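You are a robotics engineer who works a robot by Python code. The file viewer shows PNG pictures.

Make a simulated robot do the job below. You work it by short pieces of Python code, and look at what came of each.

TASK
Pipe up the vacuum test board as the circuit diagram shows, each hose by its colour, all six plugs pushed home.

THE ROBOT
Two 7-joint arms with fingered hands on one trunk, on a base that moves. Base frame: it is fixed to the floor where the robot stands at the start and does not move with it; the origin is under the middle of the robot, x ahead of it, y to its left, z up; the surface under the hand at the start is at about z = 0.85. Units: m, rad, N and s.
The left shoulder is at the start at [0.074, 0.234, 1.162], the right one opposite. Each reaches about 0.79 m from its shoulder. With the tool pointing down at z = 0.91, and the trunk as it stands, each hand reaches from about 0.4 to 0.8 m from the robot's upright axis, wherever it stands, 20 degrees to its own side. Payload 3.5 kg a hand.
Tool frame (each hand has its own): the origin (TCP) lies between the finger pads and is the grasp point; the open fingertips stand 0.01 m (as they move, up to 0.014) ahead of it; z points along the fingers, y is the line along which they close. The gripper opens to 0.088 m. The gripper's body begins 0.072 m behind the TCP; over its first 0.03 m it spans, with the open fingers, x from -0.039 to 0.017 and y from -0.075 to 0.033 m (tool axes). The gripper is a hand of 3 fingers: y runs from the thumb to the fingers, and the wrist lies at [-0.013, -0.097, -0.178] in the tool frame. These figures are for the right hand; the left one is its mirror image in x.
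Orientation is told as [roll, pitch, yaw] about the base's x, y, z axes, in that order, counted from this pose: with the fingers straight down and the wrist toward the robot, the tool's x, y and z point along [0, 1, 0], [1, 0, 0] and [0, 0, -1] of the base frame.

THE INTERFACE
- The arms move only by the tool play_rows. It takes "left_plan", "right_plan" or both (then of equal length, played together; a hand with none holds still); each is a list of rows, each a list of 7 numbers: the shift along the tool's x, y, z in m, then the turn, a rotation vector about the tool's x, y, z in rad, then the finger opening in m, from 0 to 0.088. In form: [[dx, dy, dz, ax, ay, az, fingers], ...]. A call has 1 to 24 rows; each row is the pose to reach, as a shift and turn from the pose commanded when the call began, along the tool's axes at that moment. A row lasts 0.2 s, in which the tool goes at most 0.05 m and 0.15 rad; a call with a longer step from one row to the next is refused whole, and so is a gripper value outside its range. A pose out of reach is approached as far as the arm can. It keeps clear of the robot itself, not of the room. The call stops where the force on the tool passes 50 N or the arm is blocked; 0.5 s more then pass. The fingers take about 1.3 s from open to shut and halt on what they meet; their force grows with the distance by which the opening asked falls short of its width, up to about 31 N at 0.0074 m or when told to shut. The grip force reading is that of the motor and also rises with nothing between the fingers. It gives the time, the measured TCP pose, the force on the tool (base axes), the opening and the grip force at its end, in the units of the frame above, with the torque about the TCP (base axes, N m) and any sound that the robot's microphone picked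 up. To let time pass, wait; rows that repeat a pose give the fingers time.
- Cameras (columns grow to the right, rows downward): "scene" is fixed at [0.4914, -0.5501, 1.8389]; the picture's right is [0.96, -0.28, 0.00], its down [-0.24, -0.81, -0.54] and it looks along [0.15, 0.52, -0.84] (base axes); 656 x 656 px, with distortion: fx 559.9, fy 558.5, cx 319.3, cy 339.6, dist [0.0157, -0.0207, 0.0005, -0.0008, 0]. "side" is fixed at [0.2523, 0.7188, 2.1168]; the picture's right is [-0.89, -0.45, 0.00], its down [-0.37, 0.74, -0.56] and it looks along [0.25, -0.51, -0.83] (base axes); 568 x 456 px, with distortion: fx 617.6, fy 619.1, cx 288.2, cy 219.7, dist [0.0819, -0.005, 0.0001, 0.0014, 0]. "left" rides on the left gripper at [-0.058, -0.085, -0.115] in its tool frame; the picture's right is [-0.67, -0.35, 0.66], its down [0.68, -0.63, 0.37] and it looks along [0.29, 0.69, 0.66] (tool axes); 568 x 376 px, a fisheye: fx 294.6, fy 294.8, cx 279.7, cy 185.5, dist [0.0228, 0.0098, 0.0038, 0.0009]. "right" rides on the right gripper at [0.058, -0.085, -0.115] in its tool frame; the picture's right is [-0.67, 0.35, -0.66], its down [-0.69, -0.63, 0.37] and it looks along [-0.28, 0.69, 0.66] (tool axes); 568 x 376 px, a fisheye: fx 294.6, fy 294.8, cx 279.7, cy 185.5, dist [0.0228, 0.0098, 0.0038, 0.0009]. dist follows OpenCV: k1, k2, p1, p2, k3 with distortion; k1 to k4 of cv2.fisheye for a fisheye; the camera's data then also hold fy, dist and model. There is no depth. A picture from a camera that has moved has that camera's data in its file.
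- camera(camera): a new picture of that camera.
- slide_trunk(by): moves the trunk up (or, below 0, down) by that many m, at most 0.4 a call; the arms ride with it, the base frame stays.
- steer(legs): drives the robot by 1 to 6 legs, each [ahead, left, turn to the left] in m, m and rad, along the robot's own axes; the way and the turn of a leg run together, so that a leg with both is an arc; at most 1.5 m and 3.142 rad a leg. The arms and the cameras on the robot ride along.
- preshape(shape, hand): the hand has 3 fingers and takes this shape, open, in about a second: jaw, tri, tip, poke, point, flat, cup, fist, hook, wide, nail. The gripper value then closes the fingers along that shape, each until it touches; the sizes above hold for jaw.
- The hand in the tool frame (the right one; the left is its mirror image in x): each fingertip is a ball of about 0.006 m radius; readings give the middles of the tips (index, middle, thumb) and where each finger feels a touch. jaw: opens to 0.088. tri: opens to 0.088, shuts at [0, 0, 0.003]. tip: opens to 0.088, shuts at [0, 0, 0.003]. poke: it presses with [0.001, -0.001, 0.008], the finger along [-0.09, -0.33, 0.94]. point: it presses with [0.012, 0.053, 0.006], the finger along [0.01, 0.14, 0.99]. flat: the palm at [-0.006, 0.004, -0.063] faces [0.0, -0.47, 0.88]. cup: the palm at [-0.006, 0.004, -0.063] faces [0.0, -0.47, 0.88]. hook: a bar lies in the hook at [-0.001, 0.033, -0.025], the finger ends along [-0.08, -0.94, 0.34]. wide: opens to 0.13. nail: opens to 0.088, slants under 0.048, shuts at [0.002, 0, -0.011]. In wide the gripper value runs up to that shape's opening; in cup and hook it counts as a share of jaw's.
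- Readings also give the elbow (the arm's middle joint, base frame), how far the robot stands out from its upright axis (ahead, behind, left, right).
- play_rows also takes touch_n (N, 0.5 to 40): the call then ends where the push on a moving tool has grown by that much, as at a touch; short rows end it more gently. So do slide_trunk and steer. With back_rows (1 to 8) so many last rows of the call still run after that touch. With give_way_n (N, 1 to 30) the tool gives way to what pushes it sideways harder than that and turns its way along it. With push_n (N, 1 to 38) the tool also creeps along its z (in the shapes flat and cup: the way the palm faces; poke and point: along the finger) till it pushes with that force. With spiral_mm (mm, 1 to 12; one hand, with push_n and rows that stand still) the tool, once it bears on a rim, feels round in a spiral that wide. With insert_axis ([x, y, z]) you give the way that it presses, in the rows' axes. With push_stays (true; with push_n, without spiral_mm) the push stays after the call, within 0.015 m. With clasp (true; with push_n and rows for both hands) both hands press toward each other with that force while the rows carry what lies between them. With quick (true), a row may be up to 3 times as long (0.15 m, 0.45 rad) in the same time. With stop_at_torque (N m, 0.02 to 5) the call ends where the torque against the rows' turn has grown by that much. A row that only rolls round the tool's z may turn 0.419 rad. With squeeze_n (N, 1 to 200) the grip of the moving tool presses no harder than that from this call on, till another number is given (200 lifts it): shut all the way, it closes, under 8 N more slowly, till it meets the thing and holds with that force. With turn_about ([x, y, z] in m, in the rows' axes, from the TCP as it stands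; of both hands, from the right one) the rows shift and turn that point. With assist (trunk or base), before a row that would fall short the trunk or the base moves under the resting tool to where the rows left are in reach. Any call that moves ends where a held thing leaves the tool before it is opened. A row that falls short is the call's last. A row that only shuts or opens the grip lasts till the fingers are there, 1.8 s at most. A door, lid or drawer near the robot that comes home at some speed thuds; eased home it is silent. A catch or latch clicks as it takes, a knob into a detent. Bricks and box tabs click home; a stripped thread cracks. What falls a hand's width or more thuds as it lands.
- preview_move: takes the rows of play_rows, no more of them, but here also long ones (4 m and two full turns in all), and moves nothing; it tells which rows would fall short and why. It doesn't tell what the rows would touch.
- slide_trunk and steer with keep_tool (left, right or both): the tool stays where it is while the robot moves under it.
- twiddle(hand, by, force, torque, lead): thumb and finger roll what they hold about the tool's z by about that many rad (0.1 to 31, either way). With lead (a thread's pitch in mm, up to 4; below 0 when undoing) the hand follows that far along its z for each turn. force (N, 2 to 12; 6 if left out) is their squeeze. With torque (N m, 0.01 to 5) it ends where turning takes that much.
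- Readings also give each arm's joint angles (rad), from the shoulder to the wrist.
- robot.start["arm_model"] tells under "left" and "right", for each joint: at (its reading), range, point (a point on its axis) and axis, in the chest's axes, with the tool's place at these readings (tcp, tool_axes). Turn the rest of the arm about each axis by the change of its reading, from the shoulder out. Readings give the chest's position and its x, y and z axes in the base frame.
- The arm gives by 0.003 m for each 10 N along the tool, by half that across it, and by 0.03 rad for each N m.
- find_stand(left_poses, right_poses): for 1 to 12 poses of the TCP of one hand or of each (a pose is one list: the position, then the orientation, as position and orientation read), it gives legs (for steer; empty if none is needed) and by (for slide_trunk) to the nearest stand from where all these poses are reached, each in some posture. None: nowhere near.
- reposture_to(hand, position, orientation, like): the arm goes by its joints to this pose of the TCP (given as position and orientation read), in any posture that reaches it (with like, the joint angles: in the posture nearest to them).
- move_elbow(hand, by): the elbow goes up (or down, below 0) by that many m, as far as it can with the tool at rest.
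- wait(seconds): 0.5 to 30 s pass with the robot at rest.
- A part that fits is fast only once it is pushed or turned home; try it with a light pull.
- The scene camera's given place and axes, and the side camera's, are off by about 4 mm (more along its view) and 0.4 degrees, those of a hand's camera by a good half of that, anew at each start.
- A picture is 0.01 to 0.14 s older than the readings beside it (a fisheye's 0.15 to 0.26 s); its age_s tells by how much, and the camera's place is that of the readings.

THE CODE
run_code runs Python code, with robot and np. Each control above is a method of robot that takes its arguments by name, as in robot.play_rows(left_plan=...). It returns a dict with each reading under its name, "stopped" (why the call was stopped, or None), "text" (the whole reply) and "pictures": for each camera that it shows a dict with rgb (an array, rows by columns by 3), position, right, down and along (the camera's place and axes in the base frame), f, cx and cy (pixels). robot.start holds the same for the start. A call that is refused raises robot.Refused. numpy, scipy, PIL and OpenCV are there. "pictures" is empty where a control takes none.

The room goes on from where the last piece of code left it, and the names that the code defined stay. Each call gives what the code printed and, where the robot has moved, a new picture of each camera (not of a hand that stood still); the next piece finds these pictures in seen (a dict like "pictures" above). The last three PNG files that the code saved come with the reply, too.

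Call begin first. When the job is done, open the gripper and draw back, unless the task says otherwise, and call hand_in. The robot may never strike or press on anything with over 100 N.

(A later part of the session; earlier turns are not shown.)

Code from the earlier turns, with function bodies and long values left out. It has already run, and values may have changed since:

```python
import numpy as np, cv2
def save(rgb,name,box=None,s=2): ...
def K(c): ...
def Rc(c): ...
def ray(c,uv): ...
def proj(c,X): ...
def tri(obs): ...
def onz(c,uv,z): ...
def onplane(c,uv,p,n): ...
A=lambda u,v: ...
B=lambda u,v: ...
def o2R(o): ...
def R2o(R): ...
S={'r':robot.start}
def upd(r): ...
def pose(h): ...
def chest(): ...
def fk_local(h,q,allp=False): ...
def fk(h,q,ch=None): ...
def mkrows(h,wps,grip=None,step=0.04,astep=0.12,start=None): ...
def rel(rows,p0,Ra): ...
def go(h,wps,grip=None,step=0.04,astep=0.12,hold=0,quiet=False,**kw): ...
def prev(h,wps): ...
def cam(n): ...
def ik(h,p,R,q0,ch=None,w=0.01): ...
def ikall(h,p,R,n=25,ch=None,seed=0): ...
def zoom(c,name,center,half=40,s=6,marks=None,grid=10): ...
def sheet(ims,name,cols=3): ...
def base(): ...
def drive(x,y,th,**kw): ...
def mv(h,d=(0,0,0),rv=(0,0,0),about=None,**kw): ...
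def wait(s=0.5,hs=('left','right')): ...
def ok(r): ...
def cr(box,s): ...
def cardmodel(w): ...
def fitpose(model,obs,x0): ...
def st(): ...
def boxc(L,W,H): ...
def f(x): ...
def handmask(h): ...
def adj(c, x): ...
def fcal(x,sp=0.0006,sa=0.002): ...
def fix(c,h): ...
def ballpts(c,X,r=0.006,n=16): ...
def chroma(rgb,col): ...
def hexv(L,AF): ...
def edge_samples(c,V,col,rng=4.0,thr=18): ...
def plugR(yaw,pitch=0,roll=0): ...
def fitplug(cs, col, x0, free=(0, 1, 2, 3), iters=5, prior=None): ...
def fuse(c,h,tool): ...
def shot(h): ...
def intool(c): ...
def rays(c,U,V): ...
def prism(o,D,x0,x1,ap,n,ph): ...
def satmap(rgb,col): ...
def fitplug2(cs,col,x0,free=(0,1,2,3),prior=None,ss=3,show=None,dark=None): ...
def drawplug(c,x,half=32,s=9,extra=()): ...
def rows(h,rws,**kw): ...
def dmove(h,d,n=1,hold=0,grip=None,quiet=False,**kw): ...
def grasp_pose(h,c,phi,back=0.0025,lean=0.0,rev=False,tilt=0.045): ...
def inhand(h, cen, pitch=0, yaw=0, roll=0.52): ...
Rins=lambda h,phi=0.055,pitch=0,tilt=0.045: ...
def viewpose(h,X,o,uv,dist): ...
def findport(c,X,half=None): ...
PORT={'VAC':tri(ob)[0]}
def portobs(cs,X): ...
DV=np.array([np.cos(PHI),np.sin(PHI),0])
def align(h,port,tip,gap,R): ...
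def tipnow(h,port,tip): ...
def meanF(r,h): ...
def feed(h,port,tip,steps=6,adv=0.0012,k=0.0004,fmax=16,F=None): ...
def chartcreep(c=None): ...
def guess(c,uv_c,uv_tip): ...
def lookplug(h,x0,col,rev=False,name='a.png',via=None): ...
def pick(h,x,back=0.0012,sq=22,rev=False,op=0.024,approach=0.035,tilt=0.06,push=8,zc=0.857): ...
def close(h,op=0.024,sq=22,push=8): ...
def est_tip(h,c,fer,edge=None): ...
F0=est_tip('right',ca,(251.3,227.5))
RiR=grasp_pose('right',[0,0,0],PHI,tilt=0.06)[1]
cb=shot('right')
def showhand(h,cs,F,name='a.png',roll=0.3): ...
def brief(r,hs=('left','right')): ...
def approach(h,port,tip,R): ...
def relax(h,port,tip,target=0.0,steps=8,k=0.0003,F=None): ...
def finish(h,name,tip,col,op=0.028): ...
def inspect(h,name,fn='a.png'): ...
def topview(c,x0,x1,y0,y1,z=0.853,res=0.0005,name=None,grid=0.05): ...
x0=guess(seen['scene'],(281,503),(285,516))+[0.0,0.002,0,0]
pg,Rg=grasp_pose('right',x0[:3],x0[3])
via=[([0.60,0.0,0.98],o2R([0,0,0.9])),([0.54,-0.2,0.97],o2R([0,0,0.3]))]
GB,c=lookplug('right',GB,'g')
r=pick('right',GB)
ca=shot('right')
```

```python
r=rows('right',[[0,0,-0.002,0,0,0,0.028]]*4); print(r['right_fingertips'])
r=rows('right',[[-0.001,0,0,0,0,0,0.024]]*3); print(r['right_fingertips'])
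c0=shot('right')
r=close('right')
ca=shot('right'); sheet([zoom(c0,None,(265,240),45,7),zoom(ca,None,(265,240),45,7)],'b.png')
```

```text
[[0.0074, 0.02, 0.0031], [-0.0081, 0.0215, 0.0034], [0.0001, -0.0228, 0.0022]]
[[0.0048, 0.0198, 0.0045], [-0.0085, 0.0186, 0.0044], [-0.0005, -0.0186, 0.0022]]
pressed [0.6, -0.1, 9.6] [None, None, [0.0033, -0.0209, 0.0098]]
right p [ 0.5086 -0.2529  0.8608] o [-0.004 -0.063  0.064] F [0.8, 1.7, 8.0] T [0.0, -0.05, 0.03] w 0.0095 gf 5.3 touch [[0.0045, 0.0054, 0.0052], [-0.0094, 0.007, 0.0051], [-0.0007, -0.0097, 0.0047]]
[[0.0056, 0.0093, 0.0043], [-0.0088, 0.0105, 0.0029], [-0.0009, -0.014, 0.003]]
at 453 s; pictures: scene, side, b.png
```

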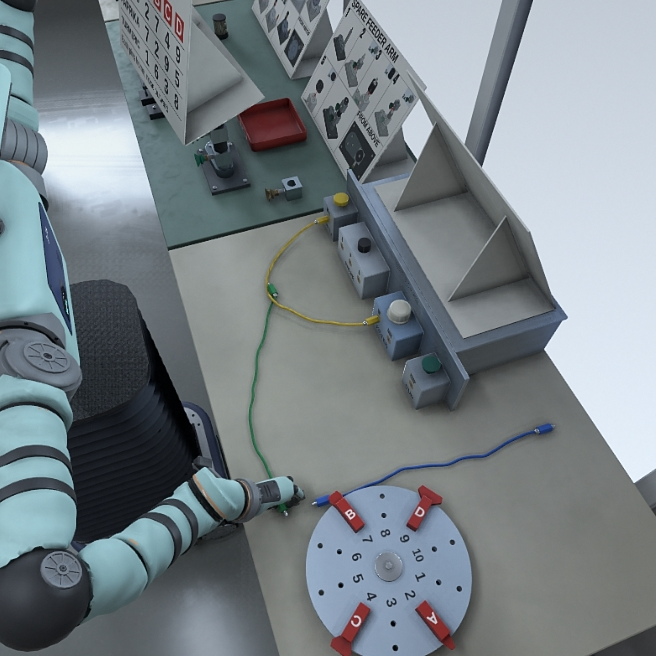

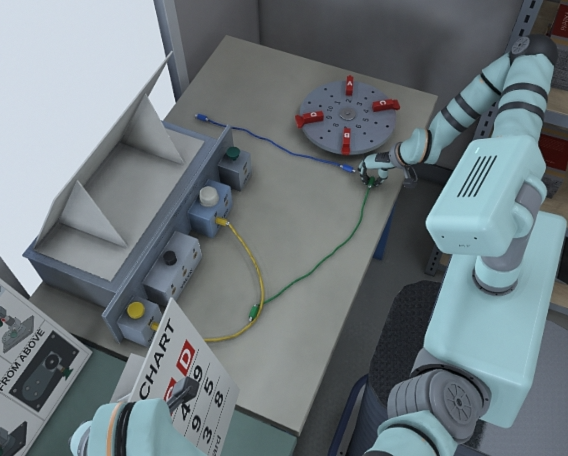

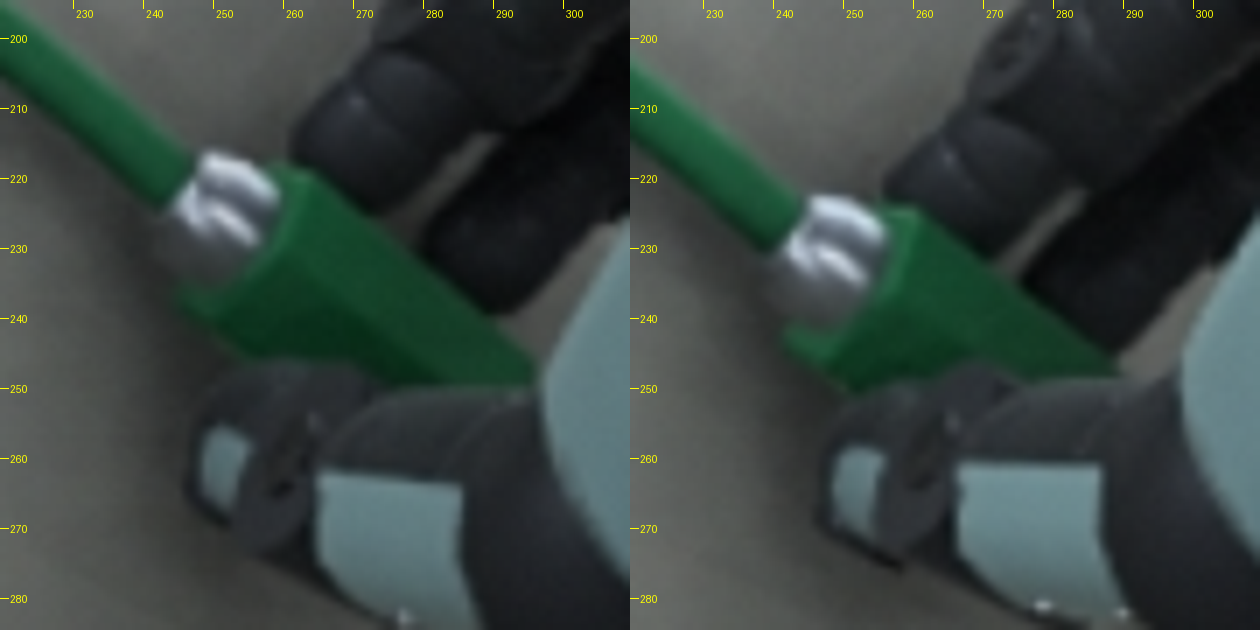

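```python
def goodgrip(h,sq=22):
    r=S['r']; t=r.get(h+'_touch'); sg=1 if h=='left' else -1
    return r[h+'_grip_force']>0.85*sq and t and all(x is not None for x in t) and -sg*t[0][0]<0.0068 and sg*t[1][0]<0.0115 and abs(t[2][0])<0.003
def regrip(h,tries=4,sq=22):
    for i in range(tries):
        if goodgrip(h,sq): return True
        if S['r'][h+'_grip_force']<0.85*sq:
            r=rows(h,[[0,0,0,0,0,0,0.0]]*5,push_n=10,squeeze_n=sq); brief(r,(h,))
            if goodgrip(h,sq): return True
        t=S['r'].get(h+'_touch'); dy=0
        if t and all(x is not None for x in t): dy=float(np.clip(((t[0][1]+t[1][1])/2+t[2][1])/2,-0.002,0.002))
        rows(h,[[0,0,-0.002,0,0,0,0.027]]*4)
        rows(h,[[0,dy,0,[0.015,-0.03,0.03,-0.015][i%4],0,0,0.023]]*3)
        close(h,0.023,sq,push=[8,9,7,10][i%4])
    return goodgrip(h,sq)
print(regrip('right'))
ca=shot('right'); zoom(ca,'b.png',(265,240),45,8)
```

```text
right p [ 0.509  -0.253   0.8609] o [-0.004 -0.063  0.064] F [0.2, 1.4, 9.9] T [0.01, 0.0, 0.04] w 0.0092 gf 7.2 touch [[0.0044, 0.0064, 0.0046], [-0.0101, 0.0067, 0.0046], [0.0002, -0.0108, 0.0051]]
pressed [1.6, 1.0, 8.2] [None, None, [0.0038, -0.0203, 0.0099]]
right p [ 0.5064 -0.2517  0.8608] o [-0.002 -0.051  0.061] F [-0.4, -0.9, 7.7] T [0.0, 0.07, 0.0] w 0.0085 gf 10.0 touch [[0.0048, 0.0045, 0.0029], [-0.0107, 0.0057, 0.0035], [0.0004, -0.0136, 0.0054]]
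[[0.0052, 0.0078, 0.0039], [-0.0097, 0.01, 0.0032], [-0.001, -0.0153, 0.0025]]
right p [ 0.5073 -0.2526  0.8608] o [-0.001 -0.052  0.06 ] F [-0.3, -1.6, 10.1] T [-0.02, 0.04, -0.04] w 0.009 gf 21.1 touch [[0.0083, 0.0041, 0.0043], [-0.0103, 0.0058, 0.0033], [0.0002, -0.0101, 0.0028]]
pressed [0.7, -0.3, 10.6] [None, None, [0.0031, -0.0216, 0.0098]]
right p [ 0.5043 -0.2541  0.8618] o [-0.004 -0.076  0.062] F [-0.9, -0.9, 10.1] T [-0.01, 0.01, -0.02] w 0.007 gf 21.7 touch [[0.004, 0.0074, 0.004], [-0.0082, 0.0059, 0.0039], [0.0001, -0.0089, 0.003]]
[[0.0039, 0.0105, 0.0032], [-0.0083, 0.0086, 0.0045], [0.0006, -0.0123, 0.0023]]
True
at 467 s; pictures: scene, right, side, b.png
```

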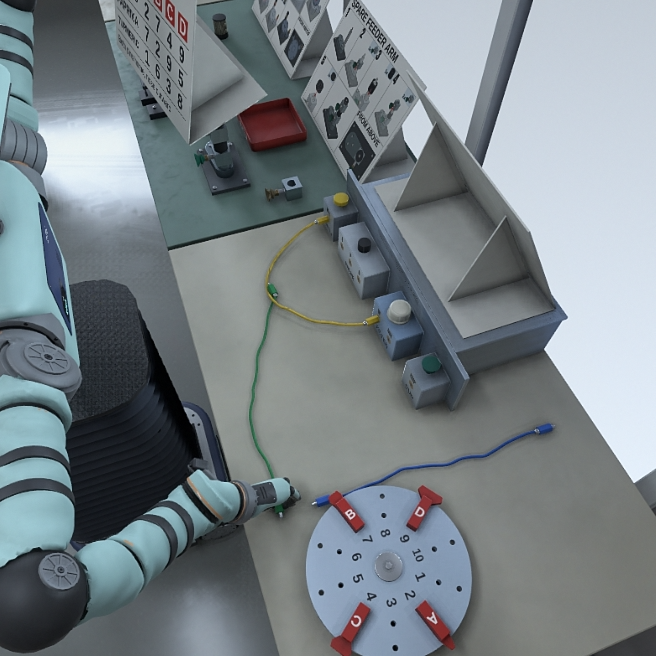

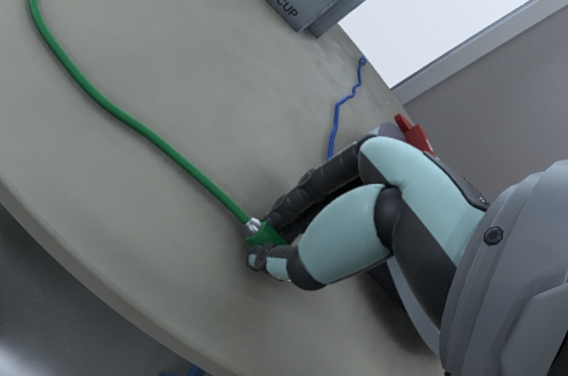

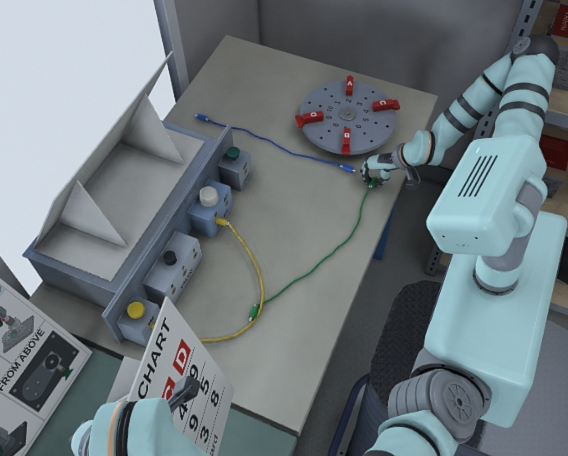

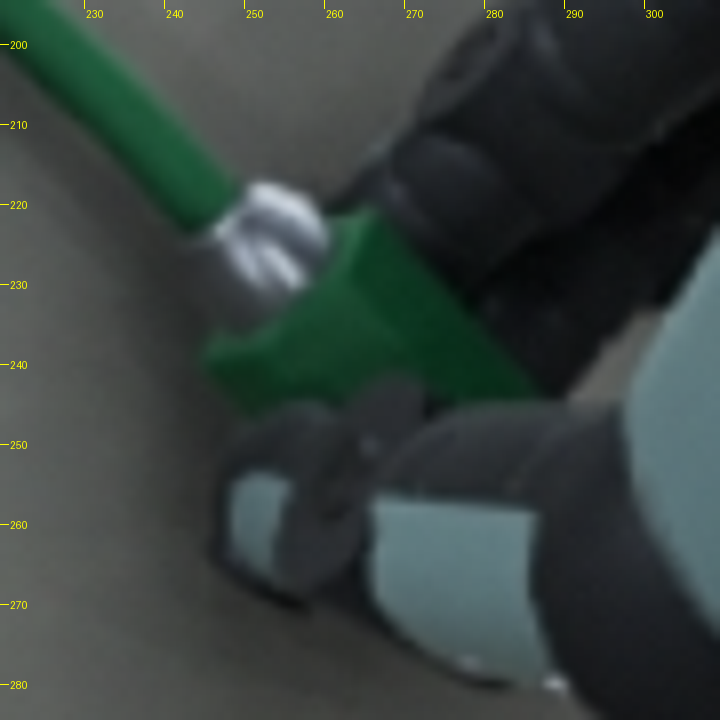

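```python
ok(dmove('right',[0,0,0.03],n=4,quiet=True))
p,R=pose('right')
r=go('right',[([0.505,-0.28,0.935],R),([0.505,-0.37,0.945],R)],step=0.008,touch_n=4); print(r['right_fingertips']); st(); chartcreep()
```

```text
right p [ 0.5045 -0.3705  0.9441] o [-0.003 -0.075  0.061] F [-0.7, 0.0, 0.0] T [-0.01, 0.01, -0.02] w 0.0053 gf 23.0 touch [[0.0052, 0.0063, 0.0022], [-0.0114, 0.006, 0.0035], [-0.0011, -0.0074, 0.0024]]
[[0.0065, 0.006, 0.001], [-0.01, 0.0079, 0.0029], [-0.0015, -0.0107, 0.0021]]
base [0.148  0.1302 0.053 ] chest [0.1545, 0.1318, 1.1719] out [0.444, 0.235, 0.565, 0.585] rightmost y -0.455
  left [0.5175 0.6391 1.3487] [-0.002  0.165  0.118] elb [0.2542, 0.6315, 1.3308] q [2.265, 1.702, -1.33, 1.251, 2.665, -2.461, 1.093]
  right [ 0.5045 -0.3705  0.9441] [-0.003 -0.075  0.061] elb [0.1972, -0.3655, 1.3254] q [0.728, 2.246, -1.429, 2.119, 0.386, 0.033, 1.44]
chart shift px [(2, 0), (-1, -2), (-4, -4), (-7, -5), (-3, 0)] [[-0.0047, 0.0041, 0.0035], [0.0094, 0.0016, 0.0026], [0.0004, -0.0057, 0.0018]] [0.5175, 0.6391, 1.3487]
at 474 s; pictures: scene, right, side
```

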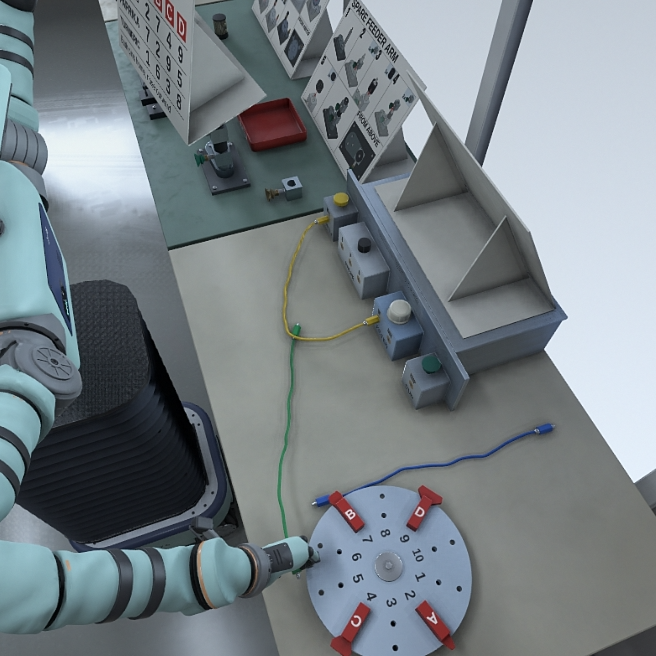

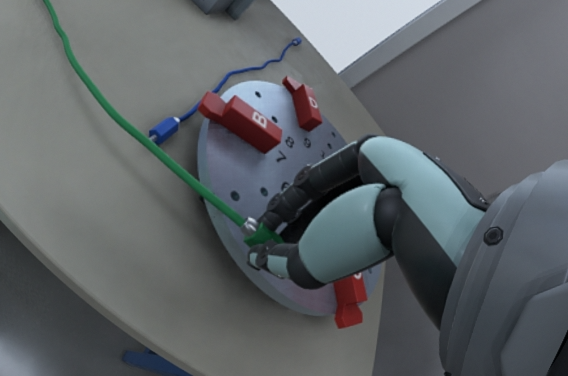

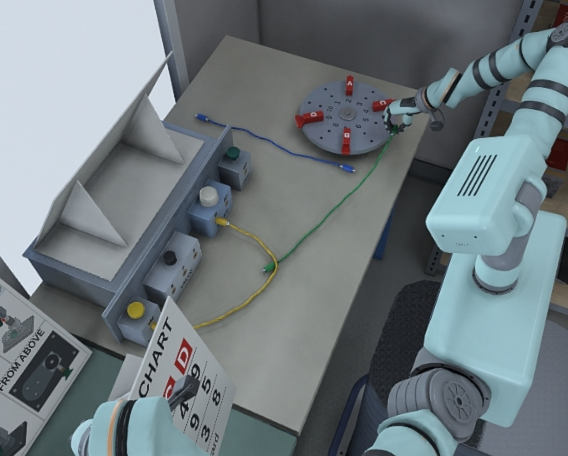

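```python
p,R=pose('right')
r=go('right',[([0.495,-0.425,0.965],R)],step=0.005,touch_n=3); print(r['right_fingertips'])
s1=cam('scene');s2=cam('side'); sheet([zoom(s1,None,(300,345),50,7),zoom(s2,None,(275,255),50,7)],'a.png')
```

```text
right p [ 0.4943 -0.4244  0.9645] o [-0.003 -0.075  0.061] F [0.0, -0.1, -0.8] T [0.03, -0.01, 0.01] w 0.0053 gf 21.5 touch [[0.0027, 0.0078, 0.0032], [-0.0093, 0.0059, 0.003], [-0.002, -0.0064, 0.0019]]
[[0.0028, 0.006, 0.0033], [-0.01, 0.0079, 0.0029], [-0.0015, -0.0112, 0.0022]]
at 477 s; pictures: scene, right, side, a.png
```

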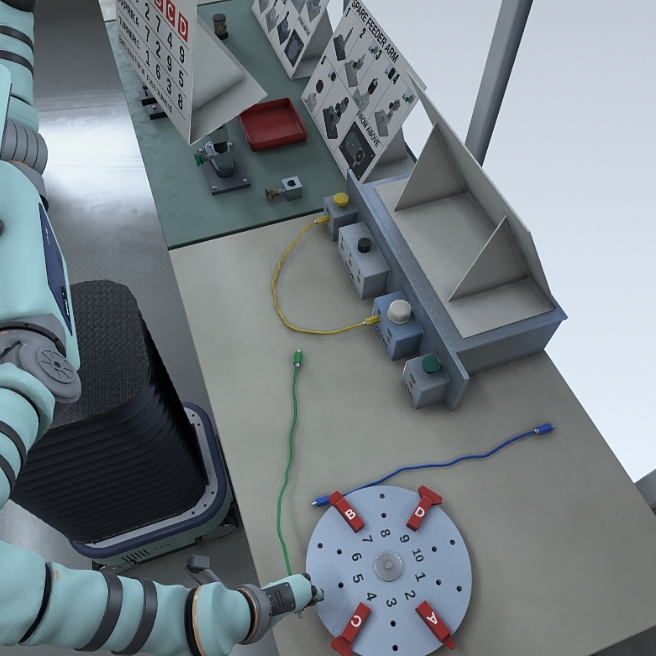

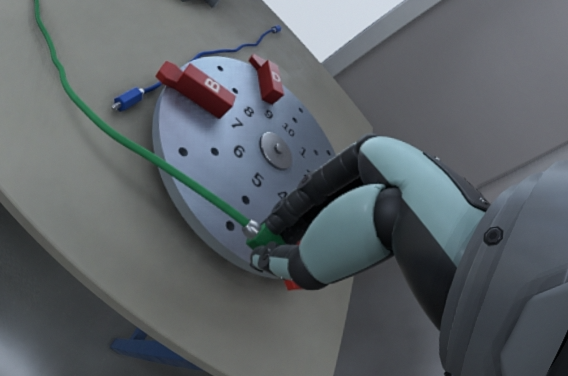

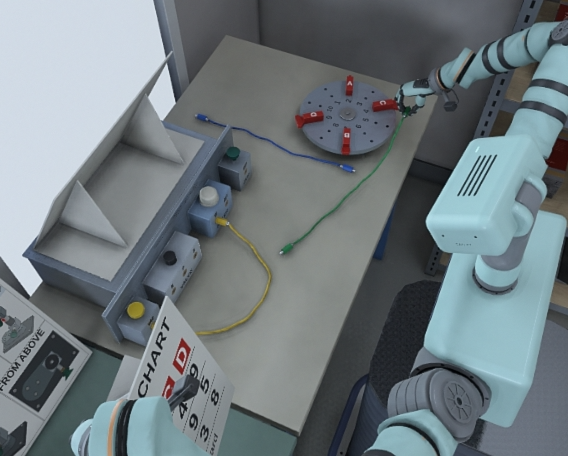

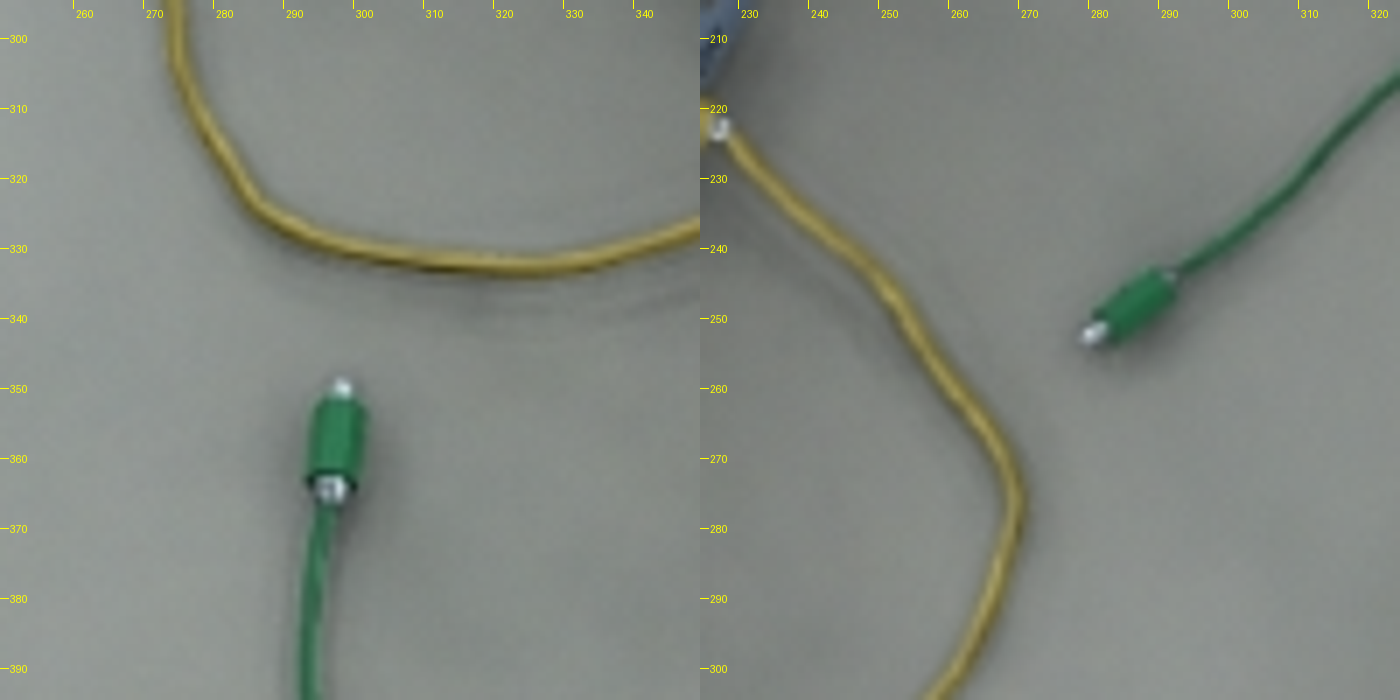

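```python
tipR=np.array([-0.0262,-0.002,0.003])
pre=PORT['CUP']-0.02*DV-RiR@tipR
wp=[([0.51,-0.33,1.05],o2R([0,-0.06,0.2])),([0.58,-0.21,1.09],o2R([0,-0.06,0.7])),([0.69,-0.14,1.0],o2R([0,-0.06,1.4])),([0.73,-0.122,0.92],RiR),(pre,RiR)]
r=prev('right',wp+[(pre+0.035*DV,RiR)]); assert 'every row' in r['text']
ok(go('right',wp,step=0.016,astep=0.07,hold=1)); st(); print(S['r']['right_fingertips'])
cb=shot('right')
F0=est_tip('right',ca,(251.0,226.5))
showhand('right',[ca,cb],F0,roll=-0.3)
```

```text
right hand would fall short: row 6 (row 6: the arm is stretched; short by 0.012 m and 0.0 rad; the last pose is in reach with the trunk moved by -0.15 m; with assist the robot looks for a place from which the rows are in reach)
right fingertips at the last pose, as now bent (base frame): [[0.786, -0.111, 0.899], [0.798, -0.108, 0.899], [0.791, -0.128, 0.899]]
Traceback (most recent call last):
  File "code92", line 5, in <module>
    r=prev('right',wp+[(pre+0.035*DV,RiR)]); assert 'every row' in r['text']
                                                    ^^^^^^^^^^^^^^^^^^^^^^^^
AssertionError
at 477 s; pictures: scene, side
```

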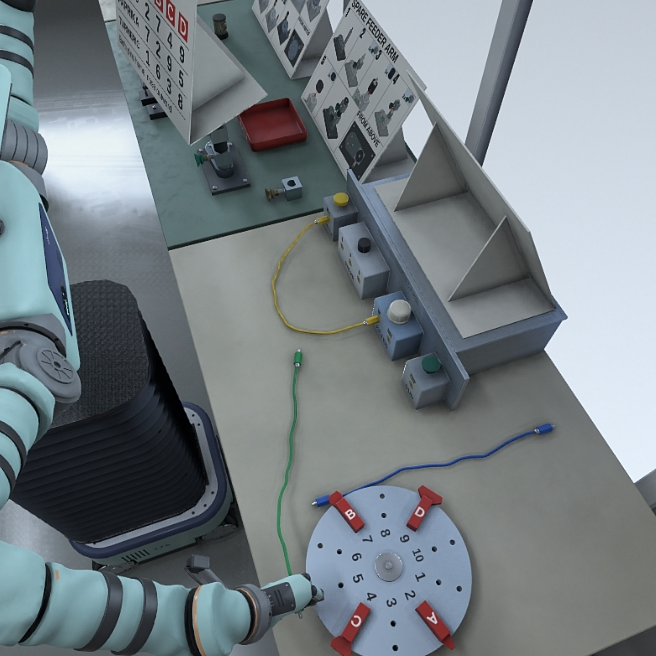

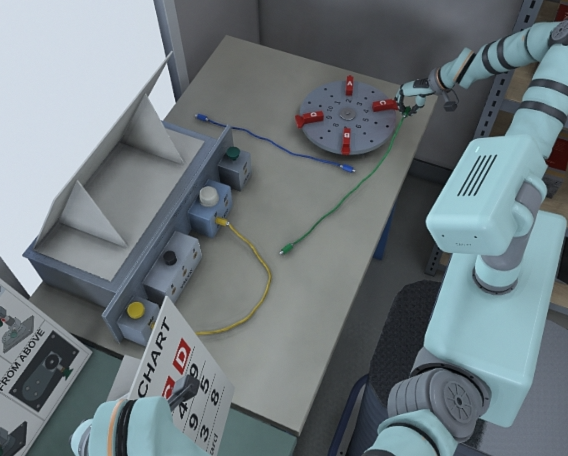

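```python
ok(go('right',wp[:4],step=0.016,astep=0.07,hold=1))
ok(drive(0.175,0.085,0.10,keep_tool='right')); st()
r=prev('right',[(pre,RiR),(pre+0.04*DV,RiR)])
ok(go('right',(pre,RiR),step=0.01,hold=1)); print(S['r']['right_fingertips'])
cb=shot('right')
F0=est_tip('right',ca,(251.0,226.5))
showhand('right',[ca,cb],F0,roll=-0.3)
```

```text
right p [ 0.6847 -0.1435  1.0044] o [-0.002 -0.053  1.363] F [-0.6, 0.6, 0.6] T [0.01, 0.02, 0.01] w 0.0066 gf 21.2 touch [[0.0068, 0.007, 0.0032], [-0.0102, 0.0059, 0.002], [-0.0003, -0.0073, 0.0015]]
base [0.1741, 0.0887, 0.104] None chest [0.1822, 0.0863, 1.1747]
base [0.1741 0.0887 0.104 ] chest [0.1822, 0.0863, 1.1747] out [0.518, 0.248, 0.567, 0.517] rightmost y -0.428
  left [0.5204 0.6122 1.3474] [-0.003  0.166  0.163] elb [0.2559, 0.5903, 1.3351] q [2.251, 1.71, -1.328, 1.269, 2.656, -2.44, 1.082]
  right [ 0.6862 -0.1421  1.0035] [ 0.006 -0.056  1.37 ] elb [0.4327, -0.3335, 1.3055] q [-1.052, 2.457, 0.81, 1.55, -0.426, 0.922, 1.435]
right hand would fall short: row 1, 2 (row 1: joint 1, 2 at its end (1 is at the shoulder); short by 0.096 m and 0.192 rad; another posture of the arm reaches the last pose; with assist the robot looks for a place from which the rows are in reach)
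right fingertips at the last pose, as now bent (base frame): [[0.784, -0.111, 0.898], [0.803, -0.108, 0.898], [0.793, -0.127, 0.898]]
right p [ 0.6992 -0.1376  0.9786] o [ 0.002 -0.057  1.429] F [0.7, 0.0, 0.4] T [0.01, 0.01, 0.01] w 0.006 gf 22.6 touch [[0.0071, 0.0073, 0.003], [-0.008, 0.0063, 0.0026], [0.0005, -0.0065, 0.0019]]
[[0.0072, 0.0068, 0.004], [-0.0072, 0.0089, 0.0029], [0.0015, -0.0098, 0.0018]]
ferrule in tool [ 0.0117 -0.0004  0.0029]
at 488 s; pictures: scene, right, left, side, a.png
```

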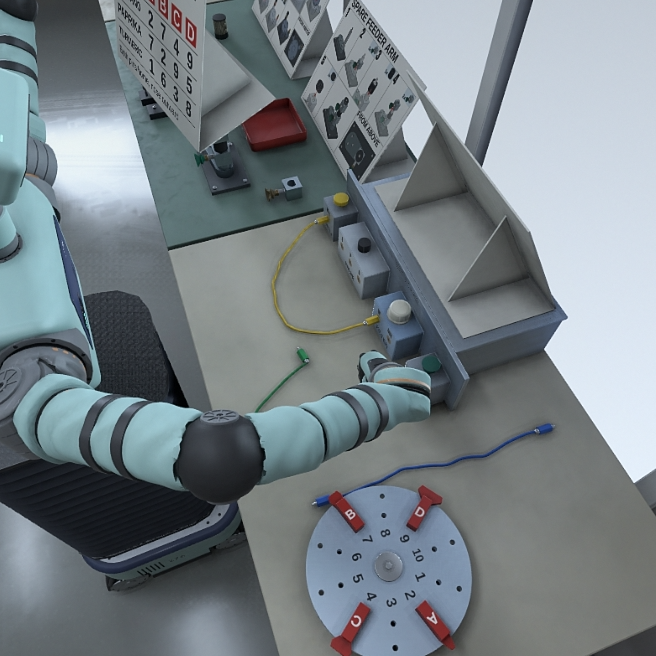

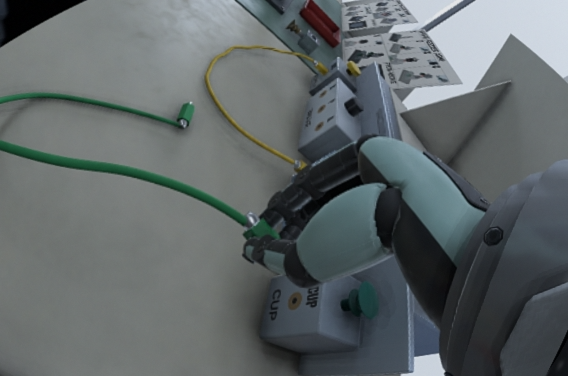

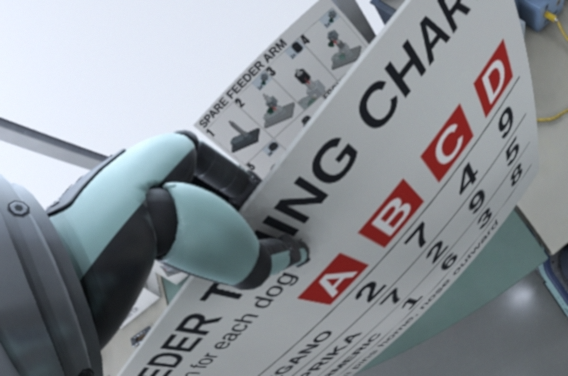

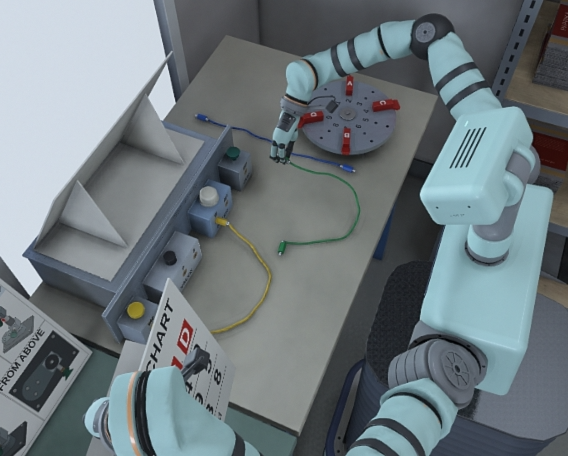

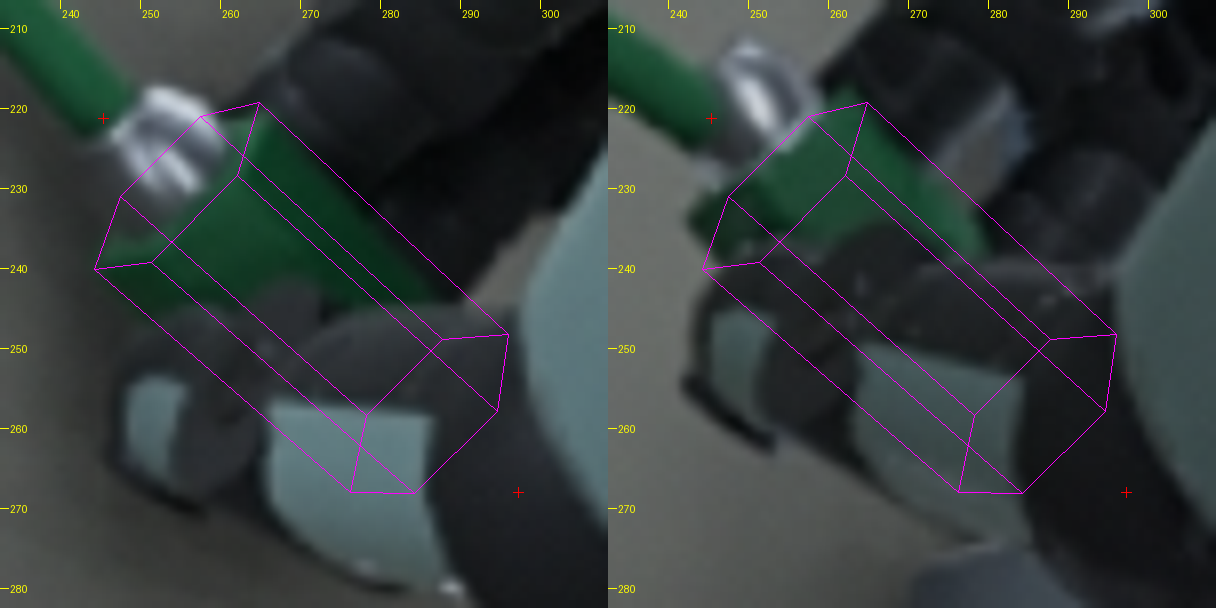

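```python
for p_,yaw in (([0.66,-0.13,0.865],1.45),([0.62,-0.15,0.865],1.3),([0.60,-0.17,0.865],1.0),([0.58,-0.18,0.865],0.8)):
    print(p_,yaw); prev('right',[(np.array(p_)+[0,0,0.09],o2R([0,-0.06,yaw])),(p_,o2R([0,-0.06,yaw]))])
# where could the elbow go at the present pose?
p,R=pose('right'); q=np.array(S['r']['right_joint angles']); print(q)
for m,q_,e in ikall('right',p,R,n=20)[:12]: print('  ',round(m,2),q_,e)
```

```text
[0.66, -0.13, 0.865] 1.45
right hand would fall short: row 2 (row 2: joint 1, 2 at its end (1 is at the shoulder); short by 0.064 m and 0.0 rad; another posture of the arm reaches the last pose; with assist the robot looks for a place from which the rows are in reach)
right fingertips at the last pose, as now bent (base frame): [[0.658, -0.121, 0.863], [0.671, -0.122, 0.863], [0.66, -0.139, 0.863]]
[0.62, -0.15, 0.865] 1.3
right hand would fall short: row 2 (row 2: joint 1, 2 at its end (1 is at the shoulder); short by 0.011 m and 0.0 rad; another posture of the arm reaches the last pose; with assist the robot looks for a place from which the rows are in reach)
right fingertips at the last pose, as now bent (base frame): [[0.62, -0.141, 0.863], [0.633, -0.143, 0.863], [0.619, -0.158, 0.863]]
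[0.6, -0.17, 0.865] 1.0
every row is in reach
right fingertips at the last pose, as now bent (base frame): [[0.602, -0.161, 0.863], [0.614, -0.167, 0.863], [0.596, -0.177, 0.863]]
[0.58, -0.18, 0.865] 0.8
every row is in reach
right fingertips at the last pose, as now bent (base frame): [[0.584, -0.171, 0.863], [0.594, -0.18, 0.863], [0.575, -0.186, 0.863]]
[-1.171  2.539  0.857  1.435 -0.379  0.963  1.304]
   0.91 [ 1.0501  1.3302 -0.9287  1.6075 -1.3932  1.2683  1.8022] [ 0.4454 -0.3832  1.1658]
   0.84 [ 1.6018  1.407  -1.7273  1.6166 -0.8851  0.9794  1.6316] [ 0.4555 -0.3673  1.2473]
   0.82 [ 1.6146  1.4059 -1.7453  1.6165 -0.8731  0.9746  1.6254] [ 0.4558 -0.3666  1.2489]
   0.74 [ 1.6704  1.3996 -1.8246  1.6156 -0.819   0.9544  1.5968] [ 0.4573 -0.3634  1.2561]
   0.62 [ 0.7471  1.0285 -0.312   1.5904  2.2404 -1.7323 -0.3241] [ 0.4451 -0.3577  1.07  ]
   0.6 [ 0.7661  1.0713 -0.3716  1.5918  2.2585 -1.6699 -0.3588] [ 0.4445 -0.3634  1.0809]
   0.31 [ 1.9593  0.0139  2.258   1.6063 -0.4779 -2.2968 -1.6636] [ 0.5385 -0.0213  1.2362]
   0.03 [ 1.7542 -0.1078  1.9452  1.6139  0.2075 -2.8323 -1.1346] [ 0.5354 -0.0086  1.1725]
   0.03 [ 1.7543 -0.1078  1.9452  1.6139  0.8117  2.8323 -0.5305] [ 0.5354 -0.0086  1.1725]
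   0.03 [ 1.7543 -0.1078  1.9452  1.6139  0.8117  2.8323 -0.5305] [ 0.5354 -0.0086  1.1725]
   0.03 [ 2.1154  0.1919  2.5356  1.598   0.9762  1.911  -0.0109] [ 0.5363 -0.0541  1.2928]
   0.03 [ 2.1096  1.2058 -2.5356  1.5892 -2.8323 -0.8649 -1.549 ] [ 0.4778 -0.3095  1.3225]
at 488 s; pictures: scene, side
```

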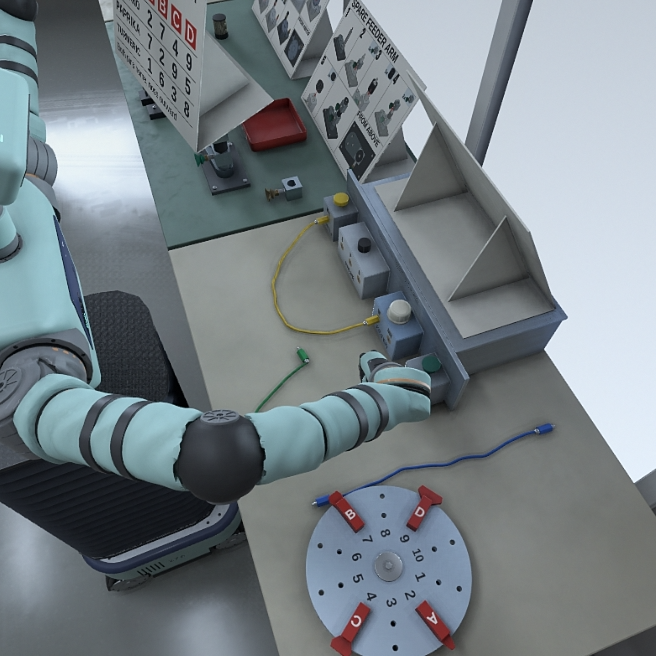

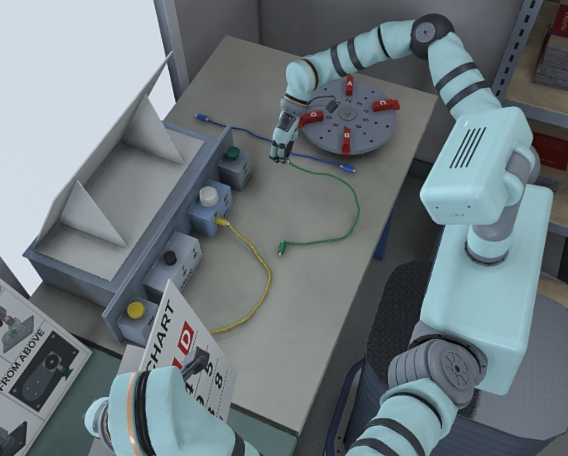

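```python
for p_,yaw in (([0.655,-0.165,0.866],0.55),([0.645,-0.165,0.866],0.55),([0.635,-0.165,0.866],0.55),([0.625,-0.165,0.866],0.5)):
    w2=[(np.array(p_)+[0.01,0,0.11],o2R([0,-0.06,yaw+0.2])),(np.array(p_)+[0,0,0.04],o2R([0,-0.06,yaw])),(np.array(p_),o2R([0,-0.06,yaw]))]
    r=prev('right',w2)
    if 'every row' in r['text']: break
else: raise SystemExit
print(p_)
r=go('right',w2[:2],step=0.015,astep=0.07)
r=go('right',(np.array(p_)-[0,0,0.003],w2[2][1]),step=0.005,touch_n=2.5); st()
```

```text
every row is in reach
right fingertips at the last pose, as now bent (base frame): [[0.661, -0.157, 0.864], [0.668, -0.167, 0.864], [0.648, -0.169, 0.864]]
[0.655, -0.165, 0.866]
right p [ 0.6543 -0.165   0.9074] o [ 0.    -0.06   0.556] F [0.4, -0.8, -0.2] T [0.0, 0.01, 0.01] w 0.0061 gf 21.8 touch [[0.0022, 0.0071, 0.0029], [-0.0102, 0.0054, 0.0033], [-0.0005, -0.007, 0.0022]]
right p [ 0.6573 -0.1632  0.8656] o [ 0.001 -0.059  0.549] F [0.6, 1.0, 0.1] T [0.01, 0.01, 0.02] w 0.0064 gf 22.3 touch [[0.002, 0.0065, 0.0022], [-0.0105, 0.0059, 0.0028], [-0.0011, -0.008, 0.0018]]
base [0.1741 0.0887 0.104 ] chest [0.1804, 0.0865, 1.1774] out [0.498, 0.248, 0.568, 0.508] rightmost y -0.419
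  left [0.5204 0.6125 1.348 ] [-0.003  0.166  0.163] elb [0.2538, 0.5939, 1.3325] q [2.239, 1.716, -1.328, 1.278, 2.648, -2.424, 1.073]
  right [ 0.6573 -0.1632  0.8656] [ 0.001 -0.059  0.549] elb [0.4497, -0.3257, 1.2842] q [-1.176, 2.555, 0.531, 1.915, -0.419, -0.29, 2.601]
at 494 s; pictures: scene, right, side
```

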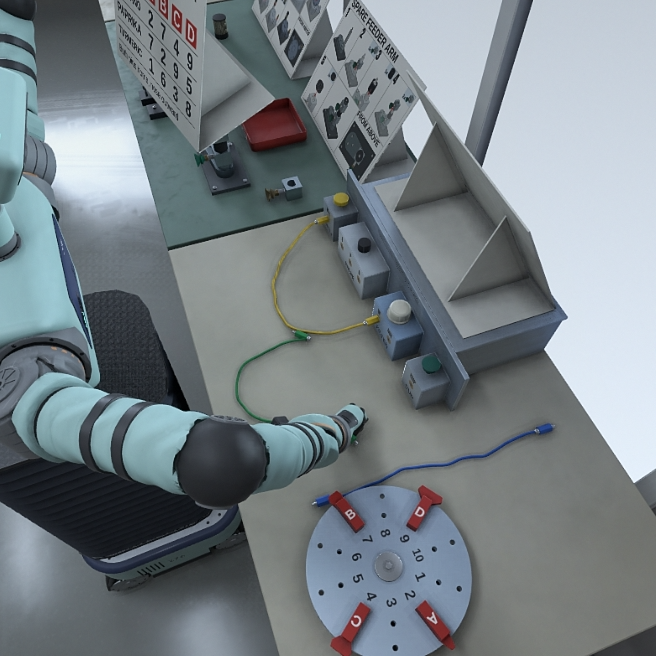

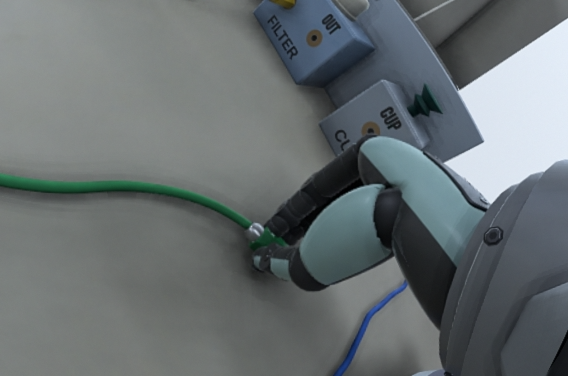

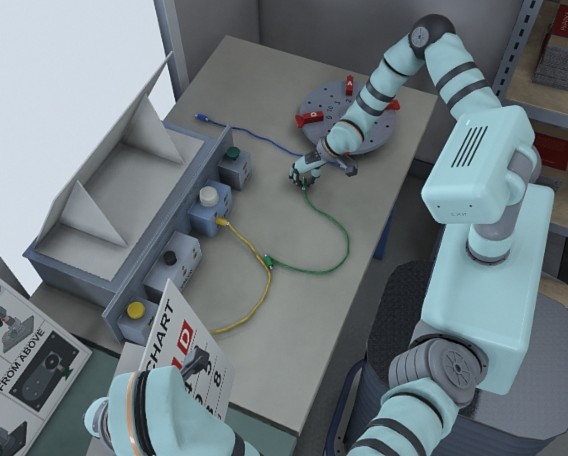

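```python
import inspect as _insp
st()
```

```text
base [0.1741 0.0887 0.104 ] chest [0.1804, 0.0865, 1.1774] out [0.498, 0.248, 0.568, 0.508] rightmost y -0.419
  left [0.5204 0.6125 1.348 ] [-0.003  0.166  0.163] elb [0.2538, 0.5939, 1.3325] q [2.239, 1.716, -1.328, 1.278, 2.648, -2.424, 1.073]
  right [ 0.6573 -0.1632  0.8656] [ 0.001 -0.059  0.549] elb [0.4497, -0.3257, 1.2842] q [-1.176, 2.555, 0.531, 1.915, -0.419, -0.29, 2.601]
at 494 s; pictures: none, as the robot has not moved
```

```python
cs_=cam('scene'); sd_=cam('side')
save(cs_['rgb'],'a.png',s=1.6); save(sd_['rgb'],'b.png',s=1.8)
topview(cs_,0.40,1.10,-0.55,0.45,res=0.001,name='c.png')
```

```text
at 494 s; pictures: a.png, b.png, c.png
```

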